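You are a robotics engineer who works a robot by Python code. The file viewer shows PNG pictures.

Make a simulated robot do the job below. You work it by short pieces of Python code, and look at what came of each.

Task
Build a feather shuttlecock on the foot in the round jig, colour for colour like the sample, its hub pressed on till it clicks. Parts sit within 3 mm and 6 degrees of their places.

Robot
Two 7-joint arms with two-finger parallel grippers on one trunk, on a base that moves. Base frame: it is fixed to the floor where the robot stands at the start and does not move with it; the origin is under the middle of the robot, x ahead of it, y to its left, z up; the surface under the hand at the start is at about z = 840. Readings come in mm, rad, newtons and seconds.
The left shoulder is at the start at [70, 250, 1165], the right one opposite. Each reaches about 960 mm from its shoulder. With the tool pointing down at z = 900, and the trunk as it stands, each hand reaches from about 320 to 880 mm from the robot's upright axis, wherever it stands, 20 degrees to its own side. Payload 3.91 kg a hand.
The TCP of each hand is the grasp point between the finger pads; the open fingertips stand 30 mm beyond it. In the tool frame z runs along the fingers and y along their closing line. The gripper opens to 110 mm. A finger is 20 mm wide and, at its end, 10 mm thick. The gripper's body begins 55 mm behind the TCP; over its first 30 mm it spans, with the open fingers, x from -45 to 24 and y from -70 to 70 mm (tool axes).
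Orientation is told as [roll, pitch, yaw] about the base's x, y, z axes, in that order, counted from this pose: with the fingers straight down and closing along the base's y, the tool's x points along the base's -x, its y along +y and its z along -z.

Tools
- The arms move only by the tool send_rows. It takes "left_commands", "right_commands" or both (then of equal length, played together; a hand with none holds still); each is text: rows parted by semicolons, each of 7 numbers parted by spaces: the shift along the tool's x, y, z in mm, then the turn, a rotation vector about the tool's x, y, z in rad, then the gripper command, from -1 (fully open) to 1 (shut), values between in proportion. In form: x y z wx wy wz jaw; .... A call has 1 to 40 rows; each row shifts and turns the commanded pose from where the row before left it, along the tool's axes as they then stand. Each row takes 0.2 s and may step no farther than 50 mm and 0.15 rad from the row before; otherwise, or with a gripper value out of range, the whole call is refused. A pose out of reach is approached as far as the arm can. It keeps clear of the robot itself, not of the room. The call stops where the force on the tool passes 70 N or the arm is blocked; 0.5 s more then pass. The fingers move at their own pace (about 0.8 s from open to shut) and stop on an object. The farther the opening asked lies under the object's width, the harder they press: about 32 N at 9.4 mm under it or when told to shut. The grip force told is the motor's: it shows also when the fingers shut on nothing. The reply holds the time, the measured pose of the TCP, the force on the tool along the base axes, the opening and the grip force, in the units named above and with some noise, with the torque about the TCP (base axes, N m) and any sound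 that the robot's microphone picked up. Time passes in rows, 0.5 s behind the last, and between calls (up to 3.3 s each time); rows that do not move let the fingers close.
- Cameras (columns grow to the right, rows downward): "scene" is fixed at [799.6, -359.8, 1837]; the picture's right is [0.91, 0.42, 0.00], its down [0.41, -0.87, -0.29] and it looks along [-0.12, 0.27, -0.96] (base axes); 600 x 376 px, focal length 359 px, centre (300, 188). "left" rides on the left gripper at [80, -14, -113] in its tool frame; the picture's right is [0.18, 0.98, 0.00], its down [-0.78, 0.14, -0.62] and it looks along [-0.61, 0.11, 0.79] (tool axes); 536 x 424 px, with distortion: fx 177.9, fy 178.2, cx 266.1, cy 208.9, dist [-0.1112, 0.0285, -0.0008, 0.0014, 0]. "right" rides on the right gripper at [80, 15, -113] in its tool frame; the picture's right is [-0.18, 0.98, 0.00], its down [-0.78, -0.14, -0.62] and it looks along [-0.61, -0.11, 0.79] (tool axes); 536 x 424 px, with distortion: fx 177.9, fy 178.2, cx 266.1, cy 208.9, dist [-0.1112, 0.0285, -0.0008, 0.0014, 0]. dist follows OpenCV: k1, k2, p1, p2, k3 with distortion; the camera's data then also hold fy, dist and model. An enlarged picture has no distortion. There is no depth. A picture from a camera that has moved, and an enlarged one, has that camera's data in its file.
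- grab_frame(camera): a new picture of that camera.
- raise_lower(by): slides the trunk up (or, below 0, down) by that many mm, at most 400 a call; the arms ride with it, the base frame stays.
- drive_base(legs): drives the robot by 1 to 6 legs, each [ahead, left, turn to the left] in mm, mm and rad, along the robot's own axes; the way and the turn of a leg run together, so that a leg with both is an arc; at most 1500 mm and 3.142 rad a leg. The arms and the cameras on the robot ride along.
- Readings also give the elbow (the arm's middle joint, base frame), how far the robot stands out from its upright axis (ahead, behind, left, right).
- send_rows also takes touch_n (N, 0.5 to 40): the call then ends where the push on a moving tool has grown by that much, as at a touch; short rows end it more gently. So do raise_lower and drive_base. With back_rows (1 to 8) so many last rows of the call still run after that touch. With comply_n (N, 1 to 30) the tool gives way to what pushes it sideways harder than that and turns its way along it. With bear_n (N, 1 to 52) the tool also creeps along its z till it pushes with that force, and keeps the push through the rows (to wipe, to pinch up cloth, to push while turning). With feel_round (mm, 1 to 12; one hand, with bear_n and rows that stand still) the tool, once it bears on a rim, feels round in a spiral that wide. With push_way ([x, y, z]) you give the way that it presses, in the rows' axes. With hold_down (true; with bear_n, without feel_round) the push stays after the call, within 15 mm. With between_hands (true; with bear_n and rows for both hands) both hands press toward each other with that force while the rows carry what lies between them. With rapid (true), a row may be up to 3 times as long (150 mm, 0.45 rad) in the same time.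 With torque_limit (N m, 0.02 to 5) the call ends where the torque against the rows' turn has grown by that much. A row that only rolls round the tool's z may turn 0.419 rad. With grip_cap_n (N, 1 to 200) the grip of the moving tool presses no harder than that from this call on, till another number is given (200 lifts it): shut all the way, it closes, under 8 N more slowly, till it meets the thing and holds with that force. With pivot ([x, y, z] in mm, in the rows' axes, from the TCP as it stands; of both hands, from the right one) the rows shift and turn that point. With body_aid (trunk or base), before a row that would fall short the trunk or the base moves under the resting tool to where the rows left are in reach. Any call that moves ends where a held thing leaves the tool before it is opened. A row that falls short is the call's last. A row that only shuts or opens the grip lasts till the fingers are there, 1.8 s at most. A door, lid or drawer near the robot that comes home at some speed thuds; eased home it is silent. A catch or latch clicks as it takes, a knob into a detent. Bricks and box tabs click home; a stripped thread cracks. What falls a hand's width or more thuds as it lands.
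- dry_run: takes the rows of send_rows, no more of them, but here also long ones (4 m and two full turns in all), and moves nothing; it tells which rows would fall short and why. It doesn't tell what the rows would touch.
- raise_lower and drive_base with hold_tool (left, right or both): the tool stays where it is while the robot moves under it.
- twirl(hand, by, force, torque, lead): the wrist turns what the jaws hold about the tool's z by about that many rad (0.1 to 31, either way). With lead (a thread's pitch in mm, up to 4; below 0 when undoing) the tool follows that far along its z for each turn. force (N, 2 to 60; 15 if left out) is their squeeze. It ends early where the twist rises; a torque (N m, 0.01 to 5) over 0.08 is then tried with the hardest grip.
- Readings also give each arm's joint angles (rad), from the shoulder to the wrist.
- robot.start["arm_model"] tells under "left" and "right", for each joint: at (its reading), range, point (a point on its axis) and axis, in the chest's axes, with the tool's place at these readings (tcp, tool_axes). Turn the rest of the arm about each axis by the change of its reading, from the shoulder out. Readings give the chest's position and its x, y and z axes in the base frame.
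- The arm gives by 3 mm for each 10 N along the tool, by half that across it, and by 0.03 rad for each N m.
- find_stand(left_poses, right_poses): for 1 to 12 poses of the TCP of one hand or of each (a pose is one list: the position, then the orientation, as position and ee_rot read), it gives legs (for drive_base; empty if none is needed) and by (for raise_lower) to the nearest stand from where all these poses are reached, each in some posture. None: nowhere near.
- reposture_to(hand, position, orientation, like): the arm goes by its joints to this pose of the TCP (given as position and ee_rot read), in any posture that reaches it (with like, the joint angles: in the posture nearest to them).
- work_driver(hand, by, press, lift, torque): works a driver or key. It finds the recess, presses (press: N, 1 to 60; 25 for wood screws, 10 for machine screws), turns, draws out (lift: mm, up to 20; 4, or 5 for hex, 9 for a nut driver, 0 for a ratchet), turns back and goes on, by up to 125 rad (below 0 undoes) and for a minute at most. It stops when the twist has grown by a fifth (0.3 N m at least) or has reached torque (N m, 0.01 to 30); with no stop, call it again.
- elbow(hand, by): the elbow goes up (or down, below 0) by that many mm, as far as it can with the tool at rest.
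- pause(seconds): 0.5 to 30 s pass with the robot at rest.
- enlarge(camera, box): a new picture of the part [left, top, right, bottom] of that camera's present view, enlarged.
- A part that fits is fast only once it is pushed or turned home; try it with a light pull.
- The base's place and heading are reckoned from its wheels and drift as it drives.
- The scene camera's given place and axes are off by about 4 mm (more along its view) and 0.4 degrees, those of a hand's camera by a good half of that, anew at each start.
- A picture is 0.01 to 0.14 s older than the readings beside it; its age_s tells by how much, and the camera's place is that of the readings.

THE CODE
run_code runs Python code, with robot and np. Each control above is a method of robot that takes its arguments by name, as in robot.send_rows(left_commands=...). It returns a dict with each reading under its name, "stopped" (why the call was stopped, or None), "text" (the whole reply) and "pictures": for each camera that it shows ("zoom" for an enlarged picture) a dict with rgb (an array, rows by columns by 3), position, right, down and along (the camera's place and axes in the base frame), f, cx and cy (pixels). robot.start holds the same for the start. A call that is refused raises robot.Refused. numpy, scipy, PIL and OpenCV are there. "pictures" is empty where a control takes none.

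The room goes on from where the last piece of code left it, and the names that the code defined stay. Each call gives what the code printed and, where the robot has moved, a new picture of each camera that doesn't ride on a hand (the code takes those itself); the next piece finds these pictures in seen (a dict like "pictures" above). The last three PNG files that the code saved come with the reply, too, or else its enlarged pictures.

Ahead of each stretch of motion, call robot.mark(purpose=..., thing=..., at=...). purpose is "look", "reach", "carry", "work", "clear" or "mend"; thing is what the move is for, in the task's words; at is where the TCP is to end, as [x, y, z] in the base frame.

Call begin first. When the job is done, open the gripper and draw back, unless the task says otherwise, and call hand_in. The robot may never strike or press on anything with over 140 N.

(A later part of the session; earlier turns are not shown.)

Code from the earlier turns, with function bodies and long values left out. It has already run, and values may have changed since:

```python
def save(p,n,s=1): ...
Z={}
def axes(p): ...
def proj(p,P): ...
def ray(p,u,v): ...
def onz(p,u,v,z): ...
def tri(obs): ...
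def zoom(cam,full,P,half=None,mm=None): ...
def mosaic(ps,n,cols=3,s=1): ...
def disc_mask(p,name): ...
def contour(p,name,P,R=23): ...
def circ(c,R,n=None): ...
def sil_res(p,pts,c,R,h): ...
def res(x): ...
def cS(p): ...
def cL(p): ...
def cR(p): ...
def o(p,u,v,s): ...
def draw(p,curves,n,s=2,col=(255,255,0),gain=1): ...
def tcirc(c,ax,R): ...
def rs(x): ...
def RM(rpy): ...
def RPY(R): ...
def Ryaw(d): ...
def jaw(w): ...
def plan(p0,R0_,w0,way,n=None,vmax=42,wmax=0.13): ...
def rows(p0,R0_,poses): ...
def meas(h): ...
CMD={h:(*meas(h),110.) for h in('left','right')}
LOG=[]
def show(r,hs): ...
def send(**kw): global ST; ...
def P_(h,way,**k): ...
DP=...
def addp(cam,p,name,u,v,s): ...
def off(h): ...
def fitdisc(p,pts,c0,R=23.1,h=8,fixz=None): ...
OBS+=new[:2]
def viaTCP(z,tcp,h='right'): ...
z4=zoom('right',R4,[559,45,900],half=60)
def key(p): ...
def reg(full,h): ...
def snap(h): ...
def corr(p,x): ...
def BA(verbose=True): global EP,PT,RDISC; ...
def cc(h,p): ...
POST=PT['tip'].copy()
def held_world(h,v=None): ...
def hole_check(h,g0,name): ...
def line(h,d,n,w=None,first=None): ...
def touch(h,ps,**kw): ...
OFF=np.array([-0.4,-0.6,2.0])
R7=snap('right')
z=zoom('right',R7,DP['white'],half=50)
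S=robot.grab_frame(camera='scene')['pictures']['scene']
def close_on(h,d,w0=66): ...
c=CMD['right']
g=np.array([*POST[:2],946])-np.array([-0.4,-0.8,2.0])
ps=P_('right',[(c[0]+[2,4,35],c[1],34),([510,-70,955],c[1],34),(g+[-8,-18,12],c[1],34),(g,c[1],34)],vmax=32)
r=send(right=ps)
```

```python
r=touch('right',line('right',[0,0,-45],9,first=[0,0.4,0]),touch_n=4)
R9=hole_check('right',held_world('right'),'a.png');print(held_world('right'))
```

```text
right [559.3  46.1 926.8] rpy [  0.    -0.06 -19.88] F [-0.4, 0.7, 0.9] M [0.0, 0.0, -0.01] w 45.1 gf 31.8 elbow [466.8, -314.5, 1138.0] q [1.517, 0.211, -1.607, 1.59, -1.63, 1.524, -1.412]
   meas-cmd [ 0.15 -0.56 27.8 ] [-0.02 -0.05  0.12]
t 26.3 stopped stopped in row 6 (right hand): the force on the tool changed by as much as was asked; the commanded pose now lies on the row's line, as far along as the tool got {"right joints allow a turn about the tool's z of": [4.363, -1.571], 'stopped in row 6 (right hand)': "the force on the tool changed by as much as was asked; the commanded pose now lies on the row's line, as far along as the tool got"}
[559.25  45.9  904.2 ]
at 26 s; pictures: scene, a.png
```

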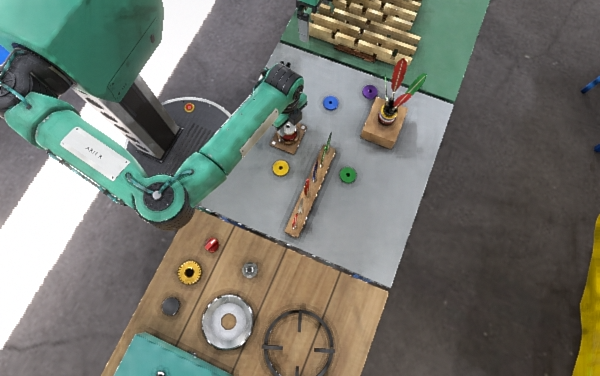

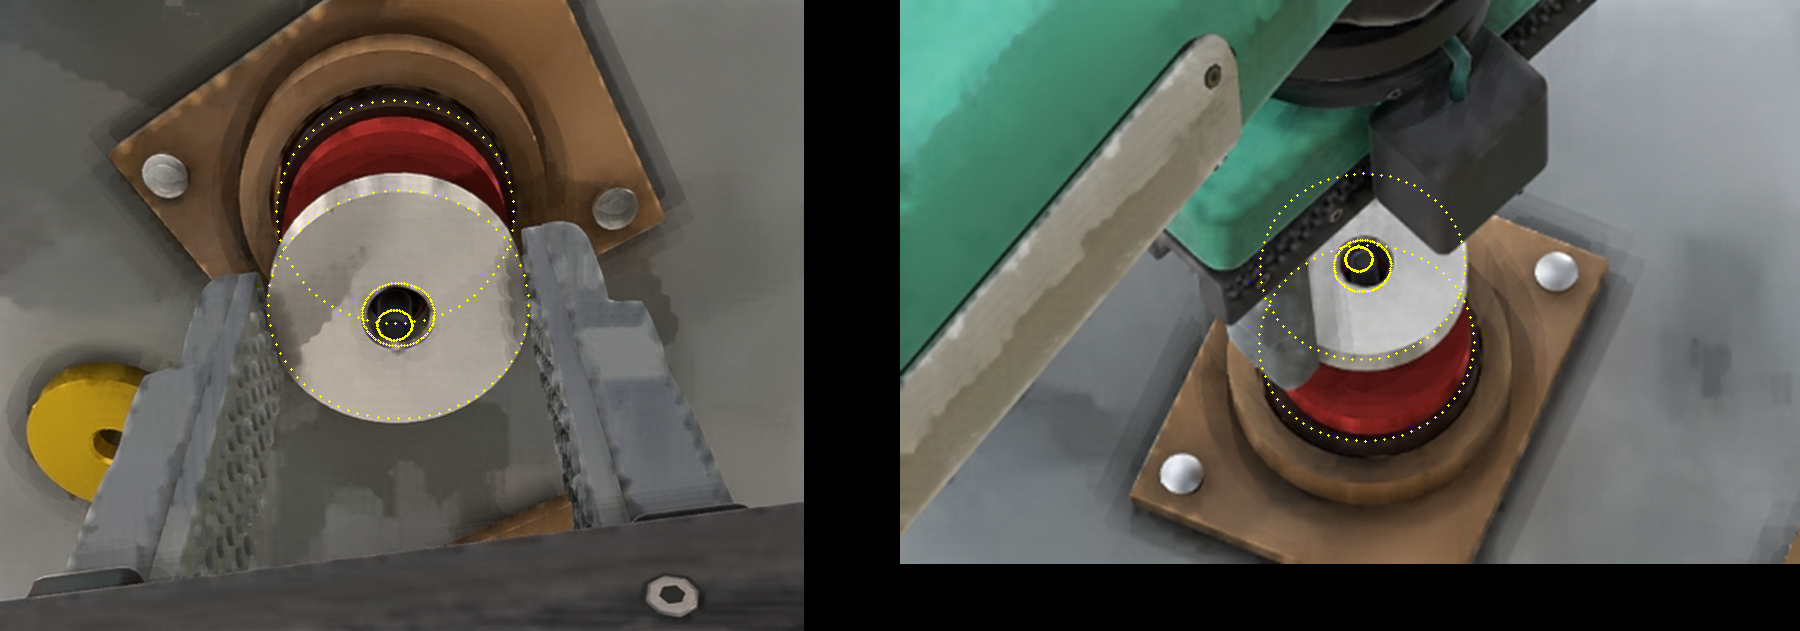

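```python
g0=held_world('right')
za=zoom('right',R9,g0,half=28);S=robot.grab_frame(camera='scene')['pictures']['scene'];zs=zoom('scene',S,g0+[8,5,0],half=14)
L1=snap('left');zl=zoom('left',L1,g0,half=22)
save(za,'a.png',2);save(zs,'b.png',2);save(zl,'c.png',2)
```

```text
at 26 s; pictures: a.png, b.png, c.png
```

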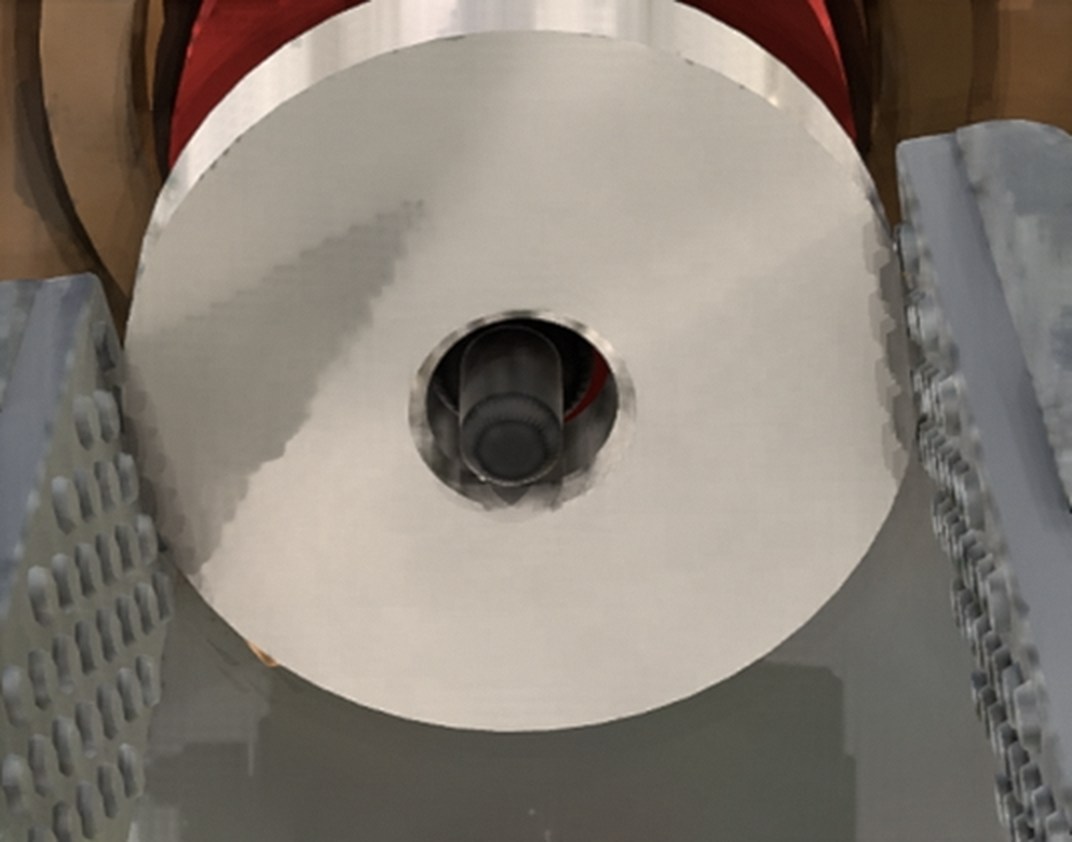

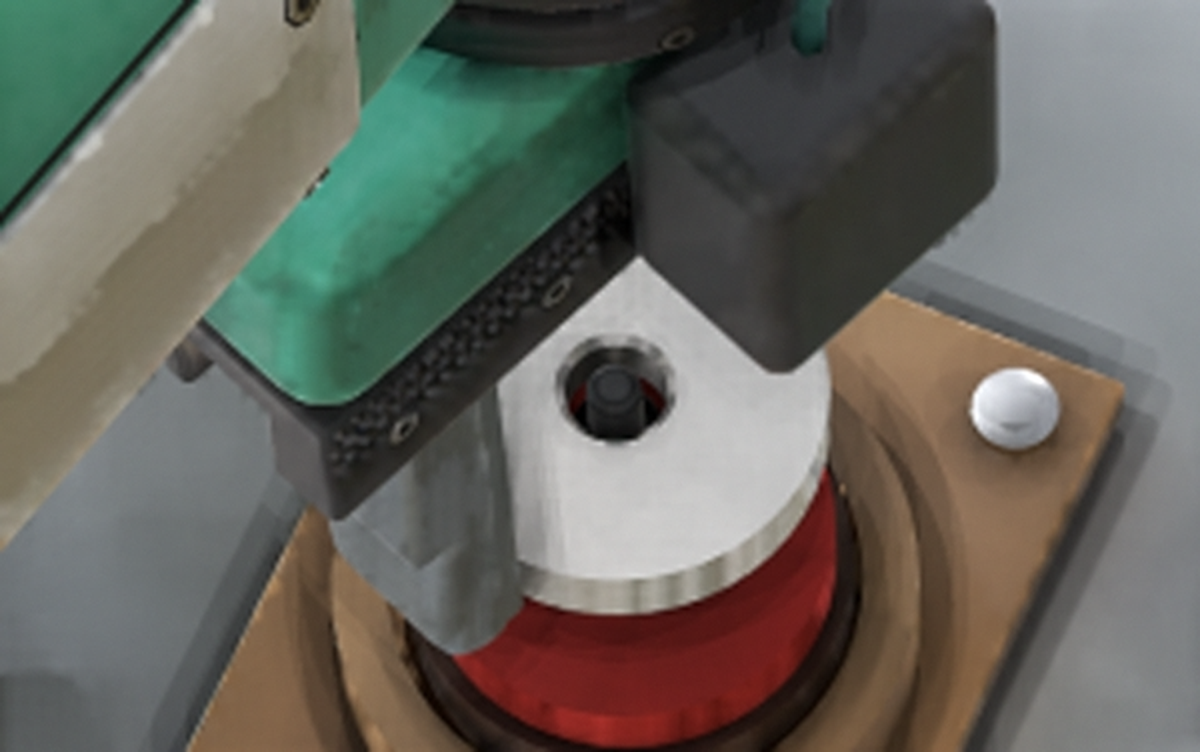

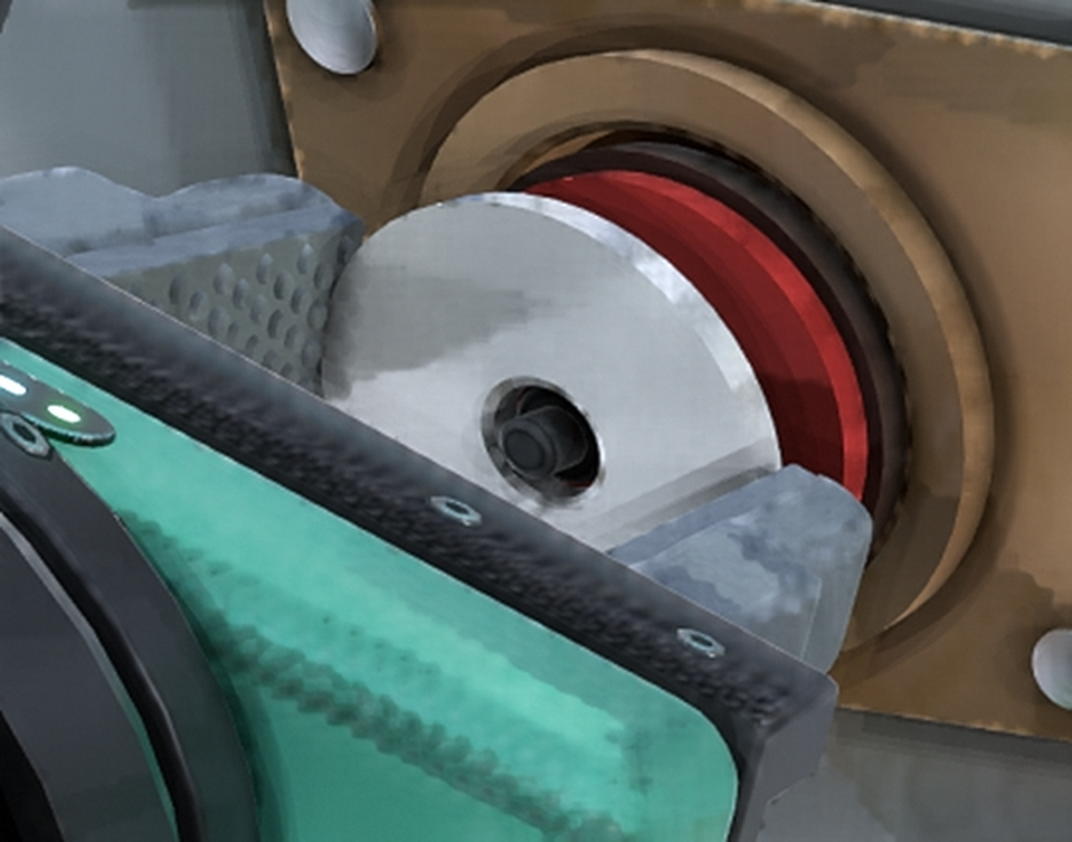

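```python
A_,B_,C_=cc('right',za),cS(zs),cL(zl)
hole=tri([o(A_,523,413,2),o(B_,616,388,2),o(C_,542,442,2)]);tip=tri([o(A_,509,450,2),o(B_,614,386,2),o(C_,524,446,2)])
print(hole,tip,tip[0]-hole[0],POST)
```

```text
(array([559.52,  46.29, 905.37]), [0.45, 0.15, 0.44]) (array([559.82,  45.27, 907.92]), [0.51, 0.16, 0.43]) [ 0.31 -1.02  2.55] [558.75  45.46 908.  ]
at 26 s; pictures: none, as the robot has not moved
```

```python
c=CMD['right'];sh=np.array([0.3,-1.0,0])
ps=[(c[0]+sh,c[1],34)]+line('right',[0,0,-27],6,first=sh)
r=touch('right',ps,touch_n=6)
R9=hole_check('right',held_world('right'),'a.png');print(held_world('right'))
```

```text
right [559.7  43.6 904.5] rpy [  0.     0.06 -19.88] F [-0.1, 0.7, 1.6] M [0.03, 0.04, 0.02] w 45.1 gf 32.4 elbow [462.9, -313.7, 1125.1] q [1.487, 0.213, -1.627, 1.581, -1.656, 1.496, -1.419]
   meas-cmd [-0.25 -2.86  5.6 ] [0.02 0.05 0.12]
t 28.5 stopped stopped in row 7 (right hand): the force on the tool changed by as much as was asked; the commanded pose now lies on the row's line, as far along as the tool got {"right joints allow a turn about the tool's z of": [4.538, -1.571], 'stopped in row 7 (right hand)': "the force on the tool changed by as much as was asked; the commanded pose now lies on the row's line, as far along as the tool got"}
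[559.61  43.42 881.9 ]
at 29 s; pictures: scene, a.png
```

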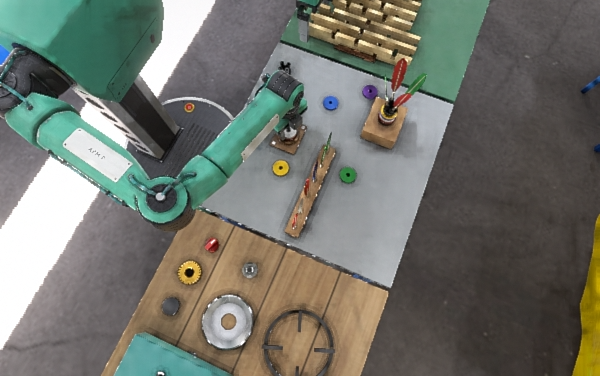

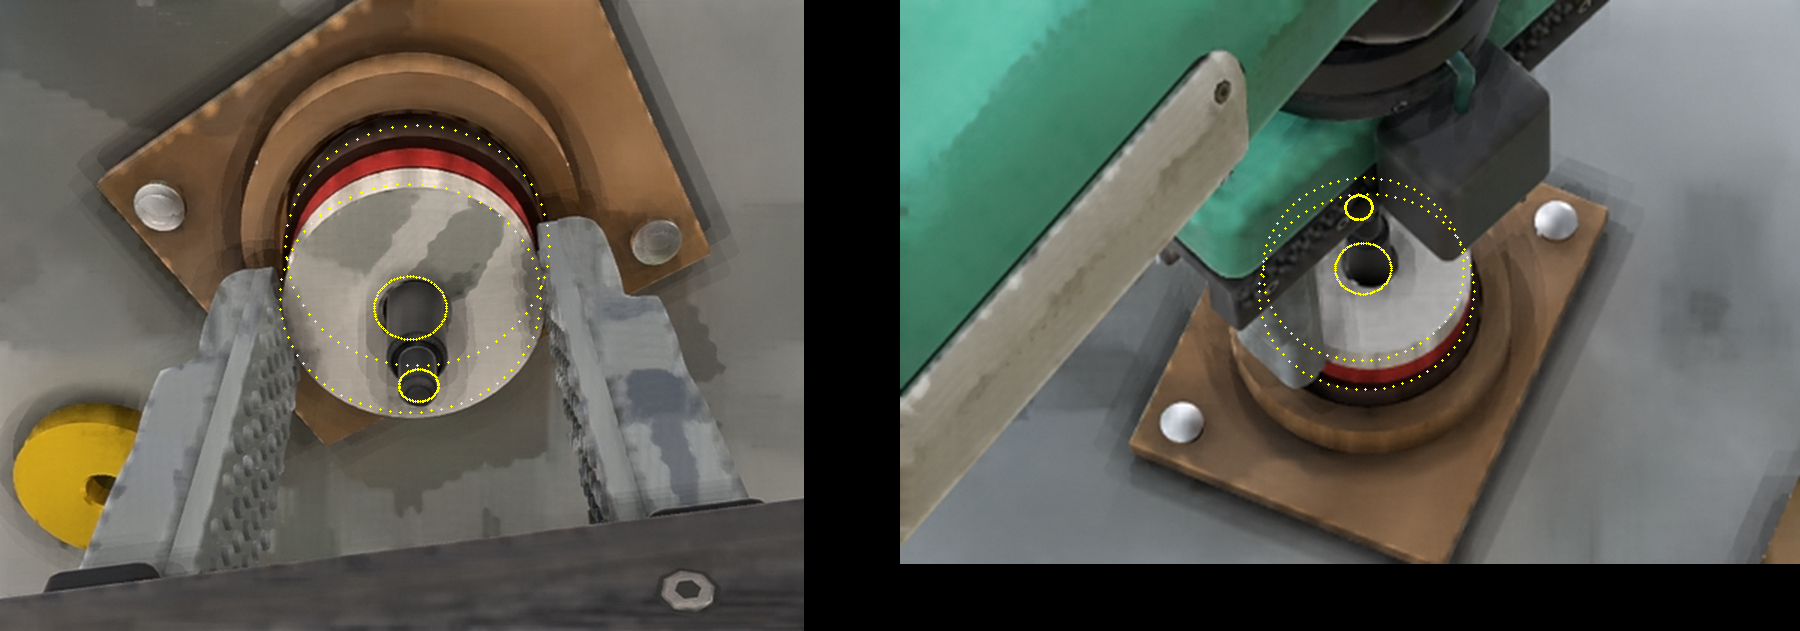

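```python
robot.mark(purpose='clear',thing='white disc',at=[698,-206,1055])
c=CMD['right'];r=send(right=[(c[0],c[1],54),(c[0],c[1],64)])
c=CMD['right']
pr=P_('right',[(c[0]+[0,0,48],c[1],64),([572,-30,1000],Ryaw(-35),55),([628,-160,1058],Ryaw(-68),36),([698,-204,1056],Ryaw(-88),30)],vmax=36)
CMD['left']=(np.mean([l['left_position'] for l in LOG[-4:]],0),Ryaw(0),110.)
cl=CMD['left']
pl=P_('left',[([615,208,1040],Ryaw(14),75),([*DP['blue'][:2],930],Ryaw(20),66)],n=len(pr)-4)
pl=[cl]*4+pl
print(np.hstack([np.array([q[0] for q in pr]),np.array([q[0] for q in pl])]))
print(robot.dry_run(left_commands=rows(cl[0],cl[1],pl),right_commands=rows(c[0],c[1],pr))['text'])
robot.mark(purpose='reach',thing='blue disc',at=[630,200,875])
r=send(left=pl,right=pr)
L2=snap('left');R10=snap('right');save(L2,'a.png',2);save(R10,'b.png',2)
```

```text
right [558.8  43.6 904.3] rpy [ -0.06   0.17 -20.05] F [1.1, 0.3, -0.6] M [-0.02, -0.02, -0.03] w 63.7 gf 0.1 elbow [465.7, -315.4, 1125.1] q [1.485, 0.213, -1.628, 1.583, -1.658, 1.496, -1.417]
   meas-cmd [-1.25 -1.36  0.7 ] [ 0.01  0.18 -0.05]
t 30.1 stopped None {'left_mean force': [0.15, -0.15, 0.11], 'right_mean force': [-0.13, 0.01, 0.14], "right joints allow a turn about the tool's z of": [4.538, -1.571]}
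[[ 560.05   44.96  913.12  554.5   227.47 1156.4 ]
 [ 560.05   44.96  939.21  554.5   227.47 1156.4 ]
 [ 561.05   37.36  965.86  554.5   227.47 1156.4 ]
 [ 566.08    2.67  985.4   554.5   227.47 1156.4 ]
 [ 572.84  -33.66 1001.97  559.57  225.97 1149.72]
 [ 581.53  -65.41 1019.45  574.07  221.64 1129.29]
 [ 593.11  -97.9  1036.73  592.72  215.92 1098.33]
 [ 607.22 -128.46 1050.55  607.21  211.09 1066.28]
 [ 623.51 -154.42 1057.65  616.49  207.31 1033.23]
 [ 643.52 -174.7  1057.96  623.37  204.17  998.93]
 [ 670.23 -191.73 1057.43  628.4   201.62  963.34]
 [ 690.87 -201.25 1056.47  630.02  200.33  938.42]
 [ 698.   -204.   1056.    630.14  199.99  930.  ]]
every row is in reach
left [628.  198.8 933. ] rpy [ 0.11  0.17 19.65] F [0.0, 0.3, -0.5] M [0.01, -0.02, 0.01] w 65.7 gf 0.1 elbow [390.9, 487.1, 1129.8] q [1.471, 0.682, -1.52, 1.63, -1.651, 1.564, -1.852]
   meas-cmd [-2.14 -1.19  3.  ] [ 0.05  0.2  -0.35]
right [ 695.9 -205.6 1057.3] rpy [ -0.11   0.   -88.12] F [-0.1, -0.4, -0.1] M [0.01, 0.03, -0.03] w 30.9 gf 0.0 elbow [416.6, -447.3, 1202.1] q [1.684, 0.569, -1.522, 1.34, -1.503, 1.698, -0.826]
   meas-cmd [-2.1 -1.6  1.3] [-0.    0.11 -0.12]
t 34.0 stopped None {"left joints allow a turn about the tool's z of": [1.047, -4.887], "right joints allow a turn about the tool's z of": [3.84, -2.094]}
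at 34 s; pictures: scene, a.png, b.png
```

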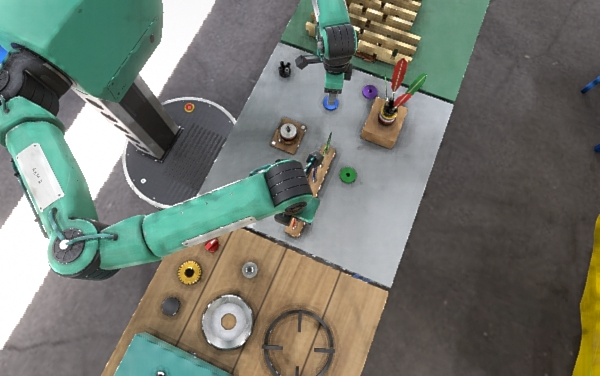

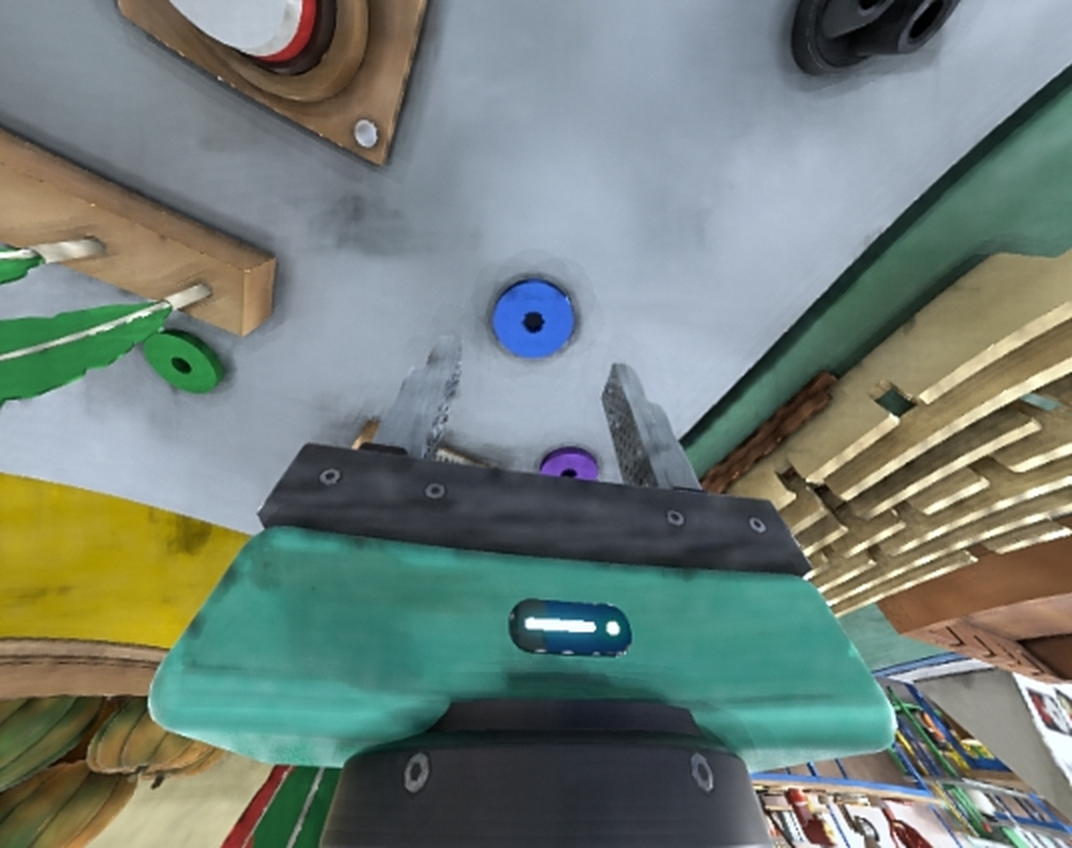

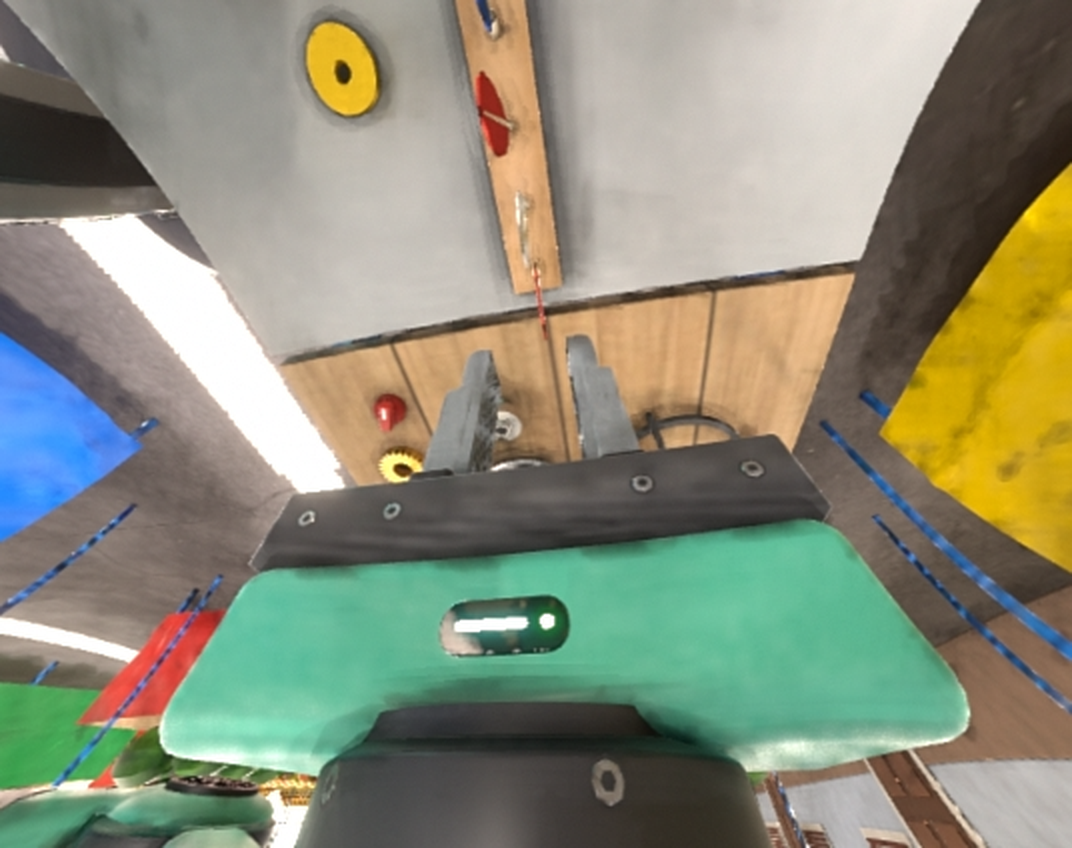

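```python
z=zoom('left',L2,DP['blue'],half=36);OBS.append(('left',z,'blue',contour(z,'blue',DP['blue'])))
z=zoom('right',R10,DP['yellow'],half=33);OBS.append(('right',z,'yellow',contour(z,'yellow',DP['yellow'])))
zj=zoom('left',L2,PT['scr2'],half=36);draw(cc('left',zj),[PT['scr2'],PT['jc3']],'a.png',2,col=(255,0,0))
Z['R10a']=robot.enlarge(camera='right',box=[200,0,320,95])['pictures']['zoom'];Z['R10b']=robot.enlarge(camera='right',box=[215,90,325,177])['pictures']['zoom']
Z['L2g']=robot.enlarge(camera='left',box=[0,100,140,210])['pictures']['zoom']
save(Z['R10a'],'b.png',2);save(Z['R10b'],'c.png',2)
```

```text
at 34 s; pictures: a.png, b.png, c.png
```

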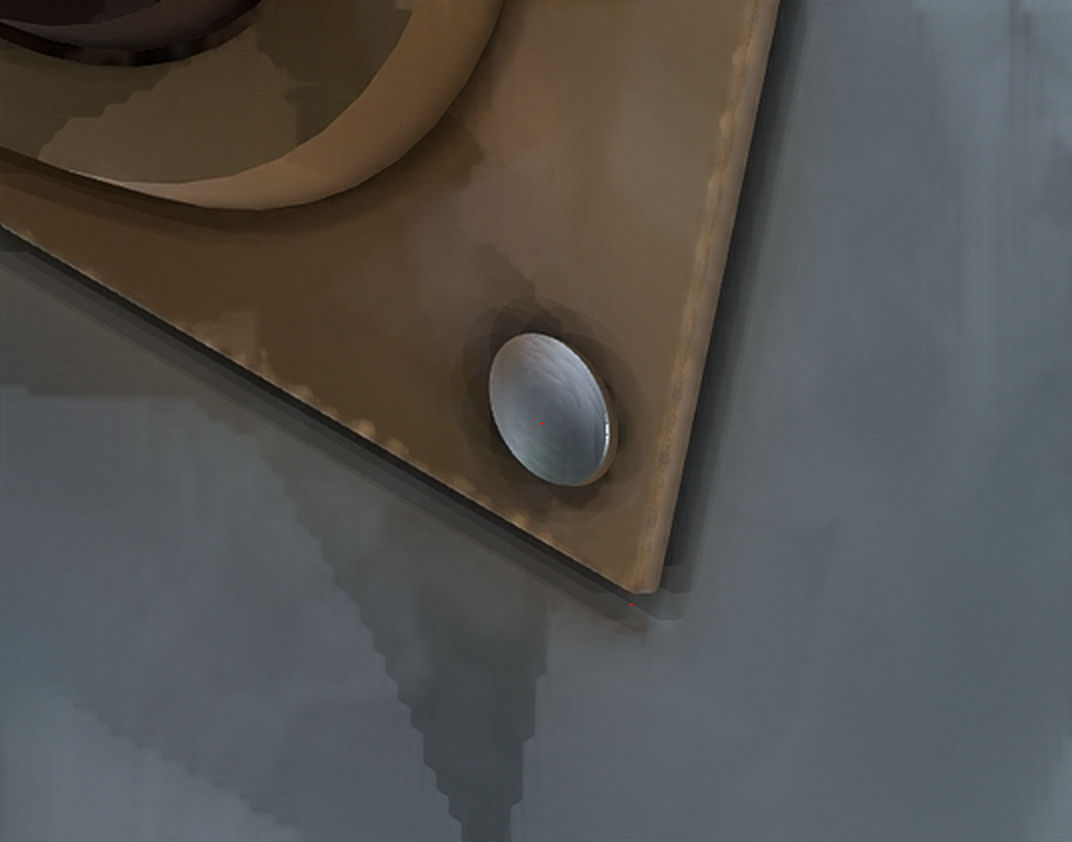

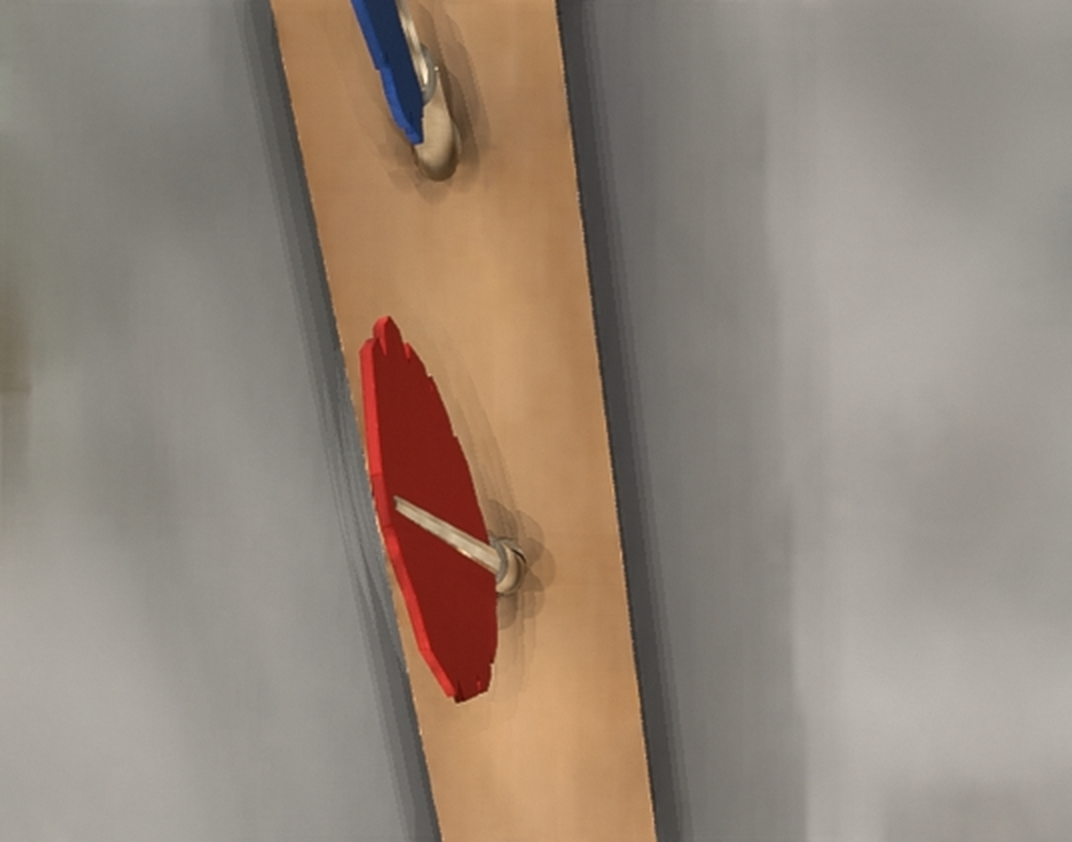

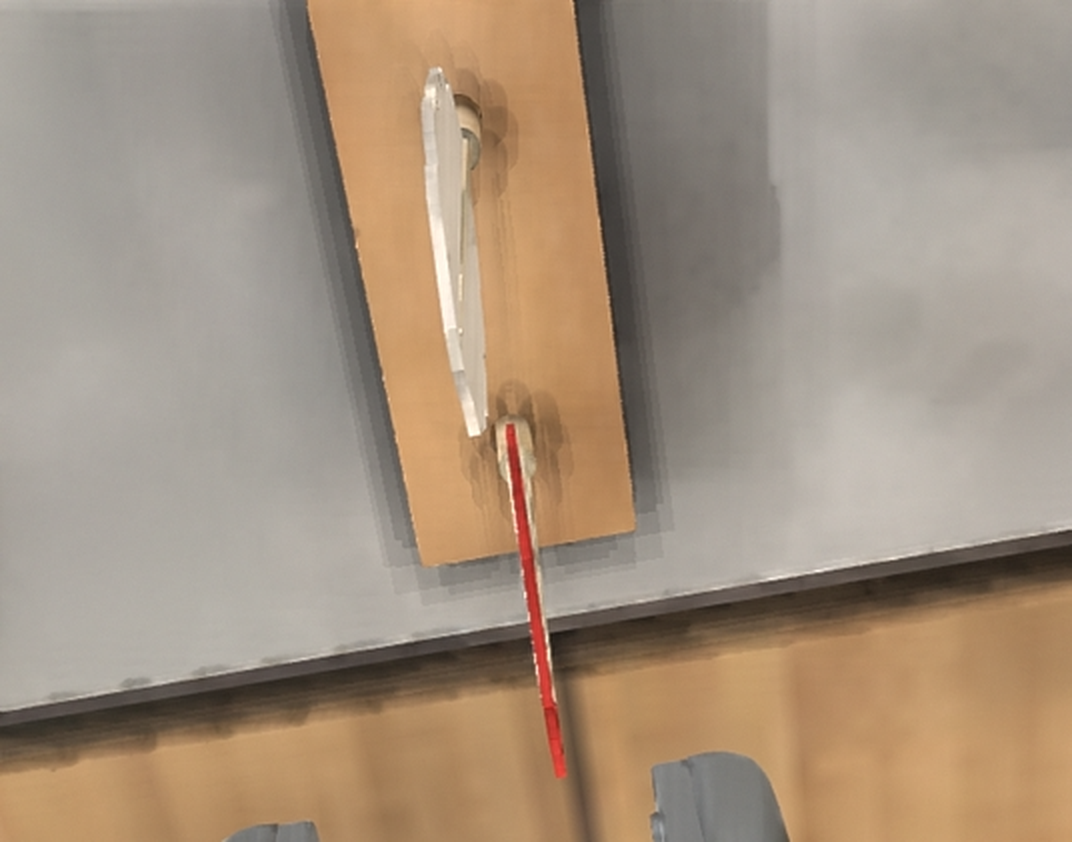

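```python
addp('left',zj,'scr2',550,409,2);addp('left',zj,'jc3',638,592,2)
BA()
g=np.array([*DP['blue'][:2],874.8])-off('left')
r=send(left=P_('left',[(g,Ryaw(20.2),66)],vmax=24))
L3=snap('left');z=zoom('left',L3,DP['blue'],half=50);c_=contour(z,'blue',DP['blue']);P,e=fitdisc(cc('left',z),c_,DP['blue'],R=23);p,R=meas('left');print(P,e,R.T@(P-p))
draw(cc('left',z),[circ(DP['blue'],23),circ(DP['blue'],6.4)],'a.png',1.5)
```

```text
[[-2.49  0.63 -3.21 -0.29 -8.81  3.33]
 [-1.21  0.91  0.06  0.95 -0.66  0.79]
 [-0.9   1.62  2.65 -4.17  3.75 -1.71]] R,z [ 23.02 851.27]
{'white': array([ 474.42, -146.39,  851.27]), 'yellow': array([583.57, -59.57, 851.27]), 'blue': array([629.9 , 199.35, 851.27]), 'purple': array([725.95, 287.86, 851.27]), 'red': array([803.82, -89.14, 851.27]), 'green': array([770.78,   3.22, 851.27])}
{'jc1': array([520.75,  -6.09, 847.59]), 'jc3': array([596.9 ,  96.  , 848.06]), 'jc4': array([600.32,  -3.52, 848.52]), 'scr1': array([530.09,   3.01, 850.91]), 'scr2': array([587.41,  86.91, 850.74]), 'sk0': array([442.97, 228.89, 877.11]), 'sk1': array([438.57, 250.13, 877.44]), 'sk2': array([459.93, 254.33, 877.72]), 'sk3': array([464.56, 232.94, 877.77]), 'tip': array([558.72,  44.99, 908.43])}
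[[ 0.15 -0.03 -0.19  0.51  0.32  0.45]
 [ 0.22  0.34  0.01 -1.86  1.06  0.39]
 [-0.08  0.07 -0.06  0.29 -0.3  -0.27]
 [ 0.06 -0.14  0.03  0.7  -0.16  0.03]
 [-0.18 -0.14 -0.13  0.56 -0.04 -0.43]
 [-0.23  0.09  0.19 -0.27 -0.49 -0.25]
 [-0.08 -0.01  0.32 -0.82  0.3  -0.14]] 37.82095036111898
left [629.5 199.1 873.7] rpy [ 0.    0.06 20.23] F [-0.8, -0.1, 0.4] M [0.0, -0.02, 0.02] w 65.7 gf 0.0 elbow [392.2, 483.4, 1103.5] q [1.389, 0.67, -1.553, 1.599, -1.717, 1.48, -1.855]
   meas-cmd [-2.53 -1.45  1.9 ] [-0.02  0.05  0.03]
t 35.4 stopped None {"left joints allow a turn about the tool's z of": [1.047, -4.887]}
[629.42 199.48 851.95] 0.518564225178796 [-0.08  0.39 21.75]
at 35 s; pictures: scene, a.png
```

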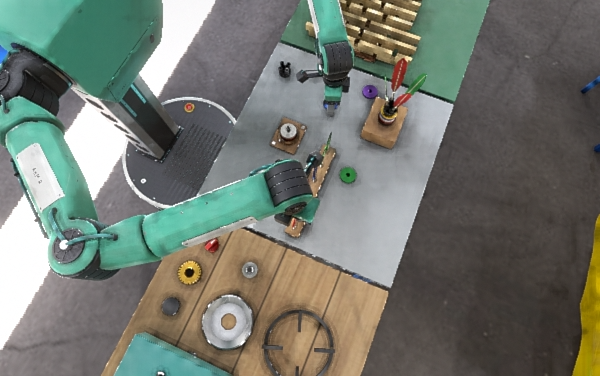

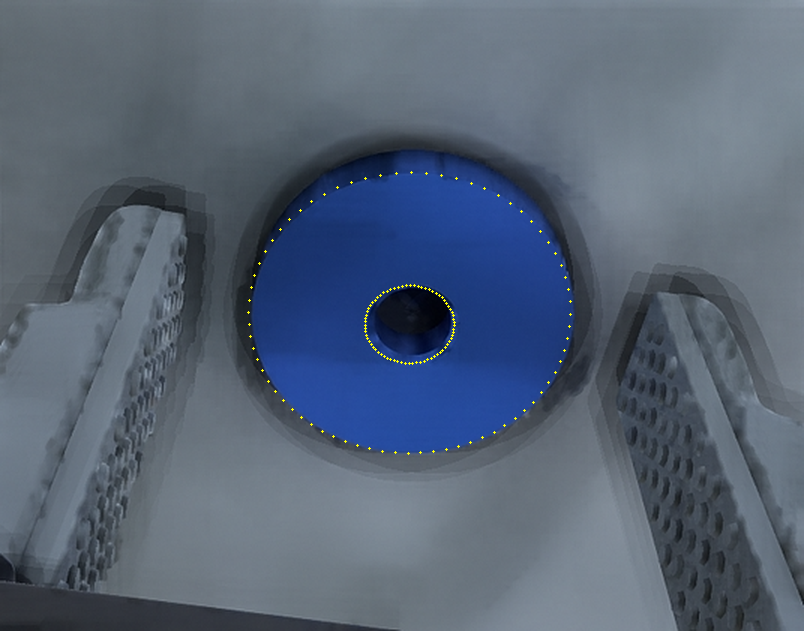

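```python
OBS.append(('left',z,'blue',c_))
c=CMD['left'];u=np.array([0,0,0.6])
r=send(left=[(c[0]+u,c[1],58),(c[0]+u,c[1],50),(c[0]+u,c[1],34),(c[0]+u,c[1],34)])
assert 40<r['left_grip_width']<47
POST=np.array([559.2,44.8,908.3])
robot.mark(purpose='carry',thing='blue disc',at=[559,45,913])
c=CMD['left'];g=np.array([*POST[:2],946])-np.array([-2.0,-1.2,2.0])
ps=P_('left',[(c[0]+[-2,-4,35],c[1],34),([600,130,955],c[1],34),(g+[8,18,12],c[1],34),(g,c[1],34)],vmax=32)
r=send(left=ps)
def measure_held(h,name,col):
    F=snap(h);p,R=meas(h);g0=p+R@[0,0,22.5]
    zh=zoom(h,F,g0,half=42);ch=contour(zh,col,g0);P,e=fitdisc(cc(h,zh),ch,g0,R=23.05);print('held',P,e,R.T@(P-p))
    zj=zoom(h,F,g0+[0,0,-35],half=62)
    S=robot.grab_frame(camera='scene')['pictures']['scene'];zs=zoom('scene',S,g0+[8,5,-20],half=20)
    cur=[circ(P,23),circ(P,6.4),circ(POST,3),PT['scr1'],PT['scr2']]
    draw(cc(h,zj),cur,'a.png',2,col=(255,0,255));draw(cS(zs),cur,'b.png',2,col=(255,0,255))
    return F,P,zj,zs
L4,P,zj,zs=measure_held('left','a.png','blue');print(POST-P)
```

```text
left [631.  199.2 874.8] rpy [ 0.34  0.4  20.17] F [0.3, 1.2, -0.2] M [0.03, 0.0, 0.01] w 44.7 gf 31.8 elbow [391.5, 483.1, 1105.0] q [1.391, 0.668, -1.552, 1.593, -1.712, 1.484, -1.861]
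   meas-cmd [-1.03 -1.35  2.4 ] [ 0.18  0.5  -0.03]
t 36.9 stopped None {'left_mean force': [0.24, 0.22, -0.02], 'right_mean force': [0.31, -0.02, 0.17], "left joints allow a turn about the tool's z of": [1.047, -4.887]}
left [558.4  43.7 946.4] rpy [-0.11  0.23 20.28] F [-0.1, 0.8, 0.3] M [0.0, 0.01, 0.0] w 44.7 gf 31.9 elbow [442.6, 398.6, 1131.1] q [1.491, 0.428, -1.522, 1.751, -1.641, 1.593, -1.47]
   meas-cmd [-2.8 -2.3  2.4] [-0.19  0.18  0.08]
t 39.2 stopped None {"left joints allow a turn about the tool's z of": [1.396, -4.538]}
held [557.5   44.31 924.52] 1.3361098259438309 [ 0.54  0.93 21.88]
[  1.7    0.49 -16.22]
at 39 s; pictures: scene, a.png, b.png
```

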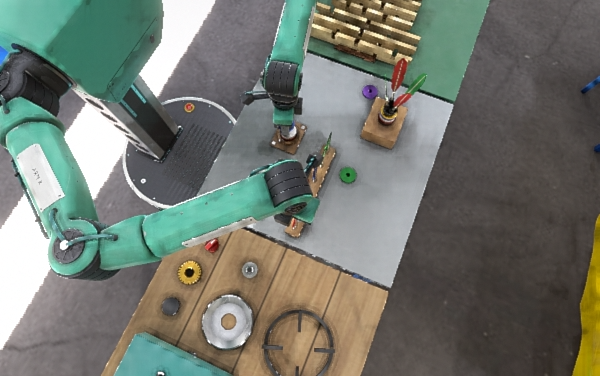

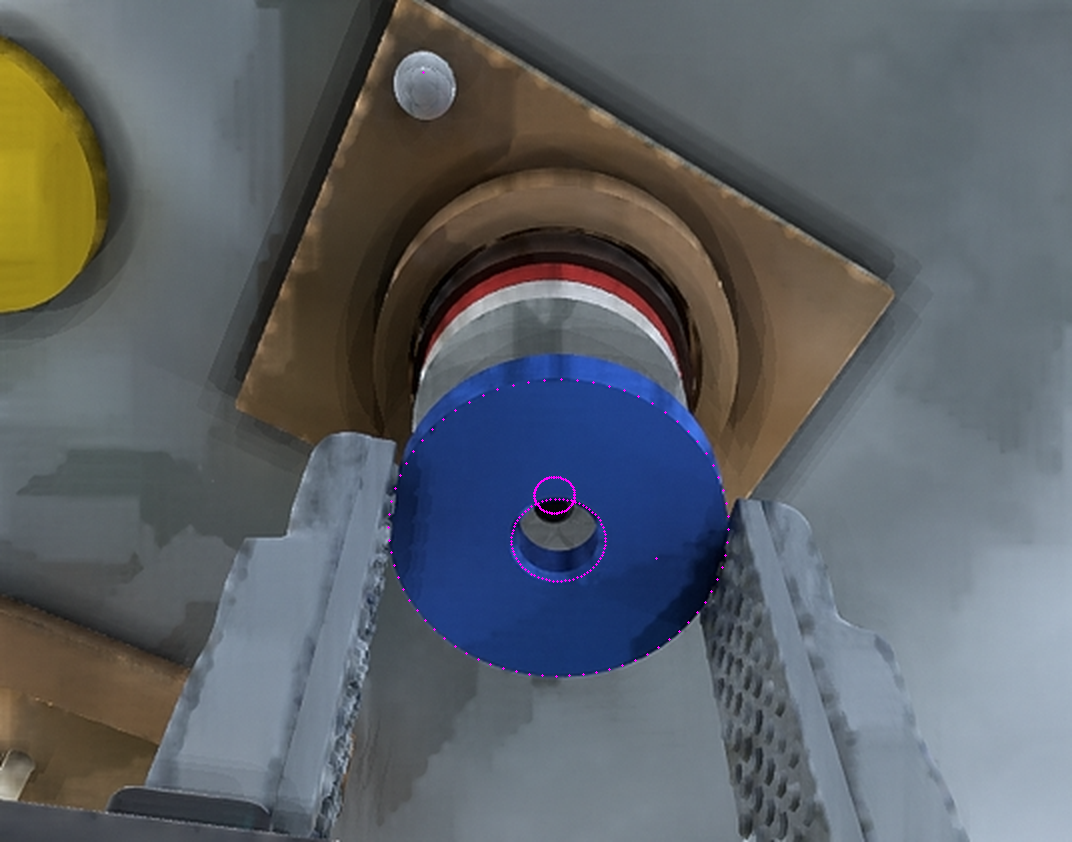

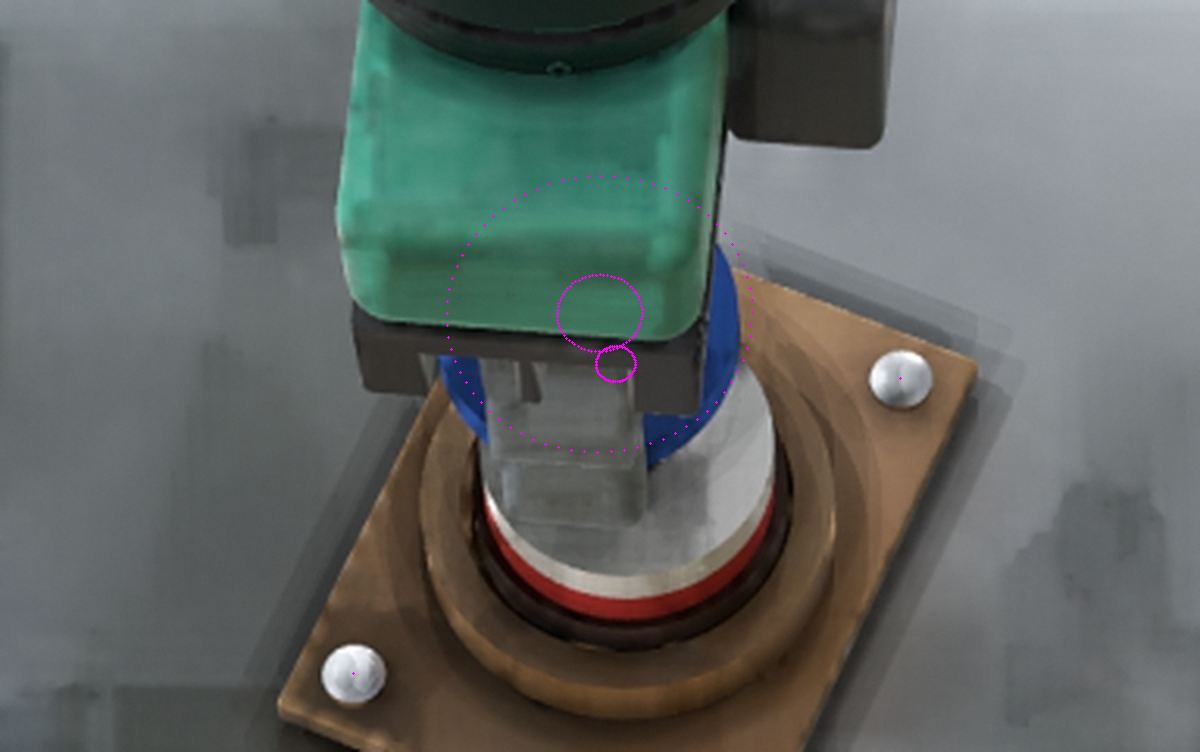

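```python
addp('left',zj,'scr1',424,85,2);addp('left',zj,'jc4',237,406,2)
addp('left',zj,'jc2',892,293,2);addp('left',Z['Lj'],'jc2',731,226,1.8);addp('scene',Z['jig'],'jc2',391,73,1.6);addp('right',z4,'jc2',644,22,2)
z=zoom('left',L4,DP['yellow'],half=40);OBS.append(('left',z,'yellow',contour(z,'yellow',DP['yellow'])))
BA()
p,R=meas('left');g0=p+R@[0,0,22.5]
zh=zoom('left',L4,g0,half=42);ch=contour(zh,'blue',g0);P,e=fitdisc(cc('left',zh),ch,g0,R=23.05);print('held',P,e,R.T@(P-p))
cur=[circ(P,23),circ(P,6.4),circ(PT['tip'],3),PT['scr1'],PT['scr2'],circ([*PT['tip'][:2],882.5],23)]
draw(cc('left',zj),cur,'a.png',2,col=(255,0,255));draw(cS(zs),cur,'b.png',2,col=(255,0,255))
R11=snap('right');save(R11,'c.png',1.5)
```

```text
[[-2.2   0.31 -2.96 -0.5  -9.11  2.09]
 [-1.42  0.4  -0.33  1.26  0.16  0.31]
 [-0.98  1.48  2.53 -4.35  3.99 -2.55]] R,z [ 23.02 851.38]
{'white': array([ 474.48, -146.45,  851.38]), 'yellow': array([583.53, -59.52, 851.38]), 'blue': array([629.48, 199.28, 851.38]), 'purple': array([725.41, 287.84, 851.38]), 'red': array([803.71, -88.91, 851.38]), 'green': array([770.6 ,   3.39, 851.38])}
{'jc1': array([520.64,  -6.2 , 847.6 ]), 'jc2': array([517.65,  93.85, 846.22]), 'jc3': array([596.62,  95.93, 848.15]), 'jc4': array([600.06,  -3.44, 848.26]), 'scr1': array([529.99,   2.89, 850.94]), 'scr2': array([587.14,  86.84, 850.82]), 'sk0': array([442.6 , 228.55, 877.19]), 'sk1': array([438.17, 249.78, 877.51]), 'sk2': array([459.53, 254.01, 877.79]), 'sk3': array([464.17, 232.63, 877.85]), 'tip': array([558.52,  44.91, 908.47])}
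[[ 0.07  0.03 -0.01 -0.04  0.45  0.03]
 [ 0.26  0.36  0.08 -2.22  1.06  0.2 ]
 [-0.11  0.06 -0.09  0.37 -0.36 -0.33]
 [-0.   -0.13 -0.03  0.73 -0.24 -0.06]
 [-0.19 -0.15 -0.12  0.59 -0.01 -0.44]
 [-0.1   0.29  0.31 -0.79 -0.11 -0.28]
 [-0.02 -0.03  0.32 -0.78  0.44  0.03]
 [-0.09  0.19  0.25 -0.4  -0.15 -0.02]
 [ 0.03 -0.54 -0.7   1.74 -0.15  0.34]] 47.1295118511685
held [556.02  43.34 924.52] 1.302195493917293 [ 2.27  0.53 21.89]
at 39 s; pictures: a.png, b.png, c.png
```

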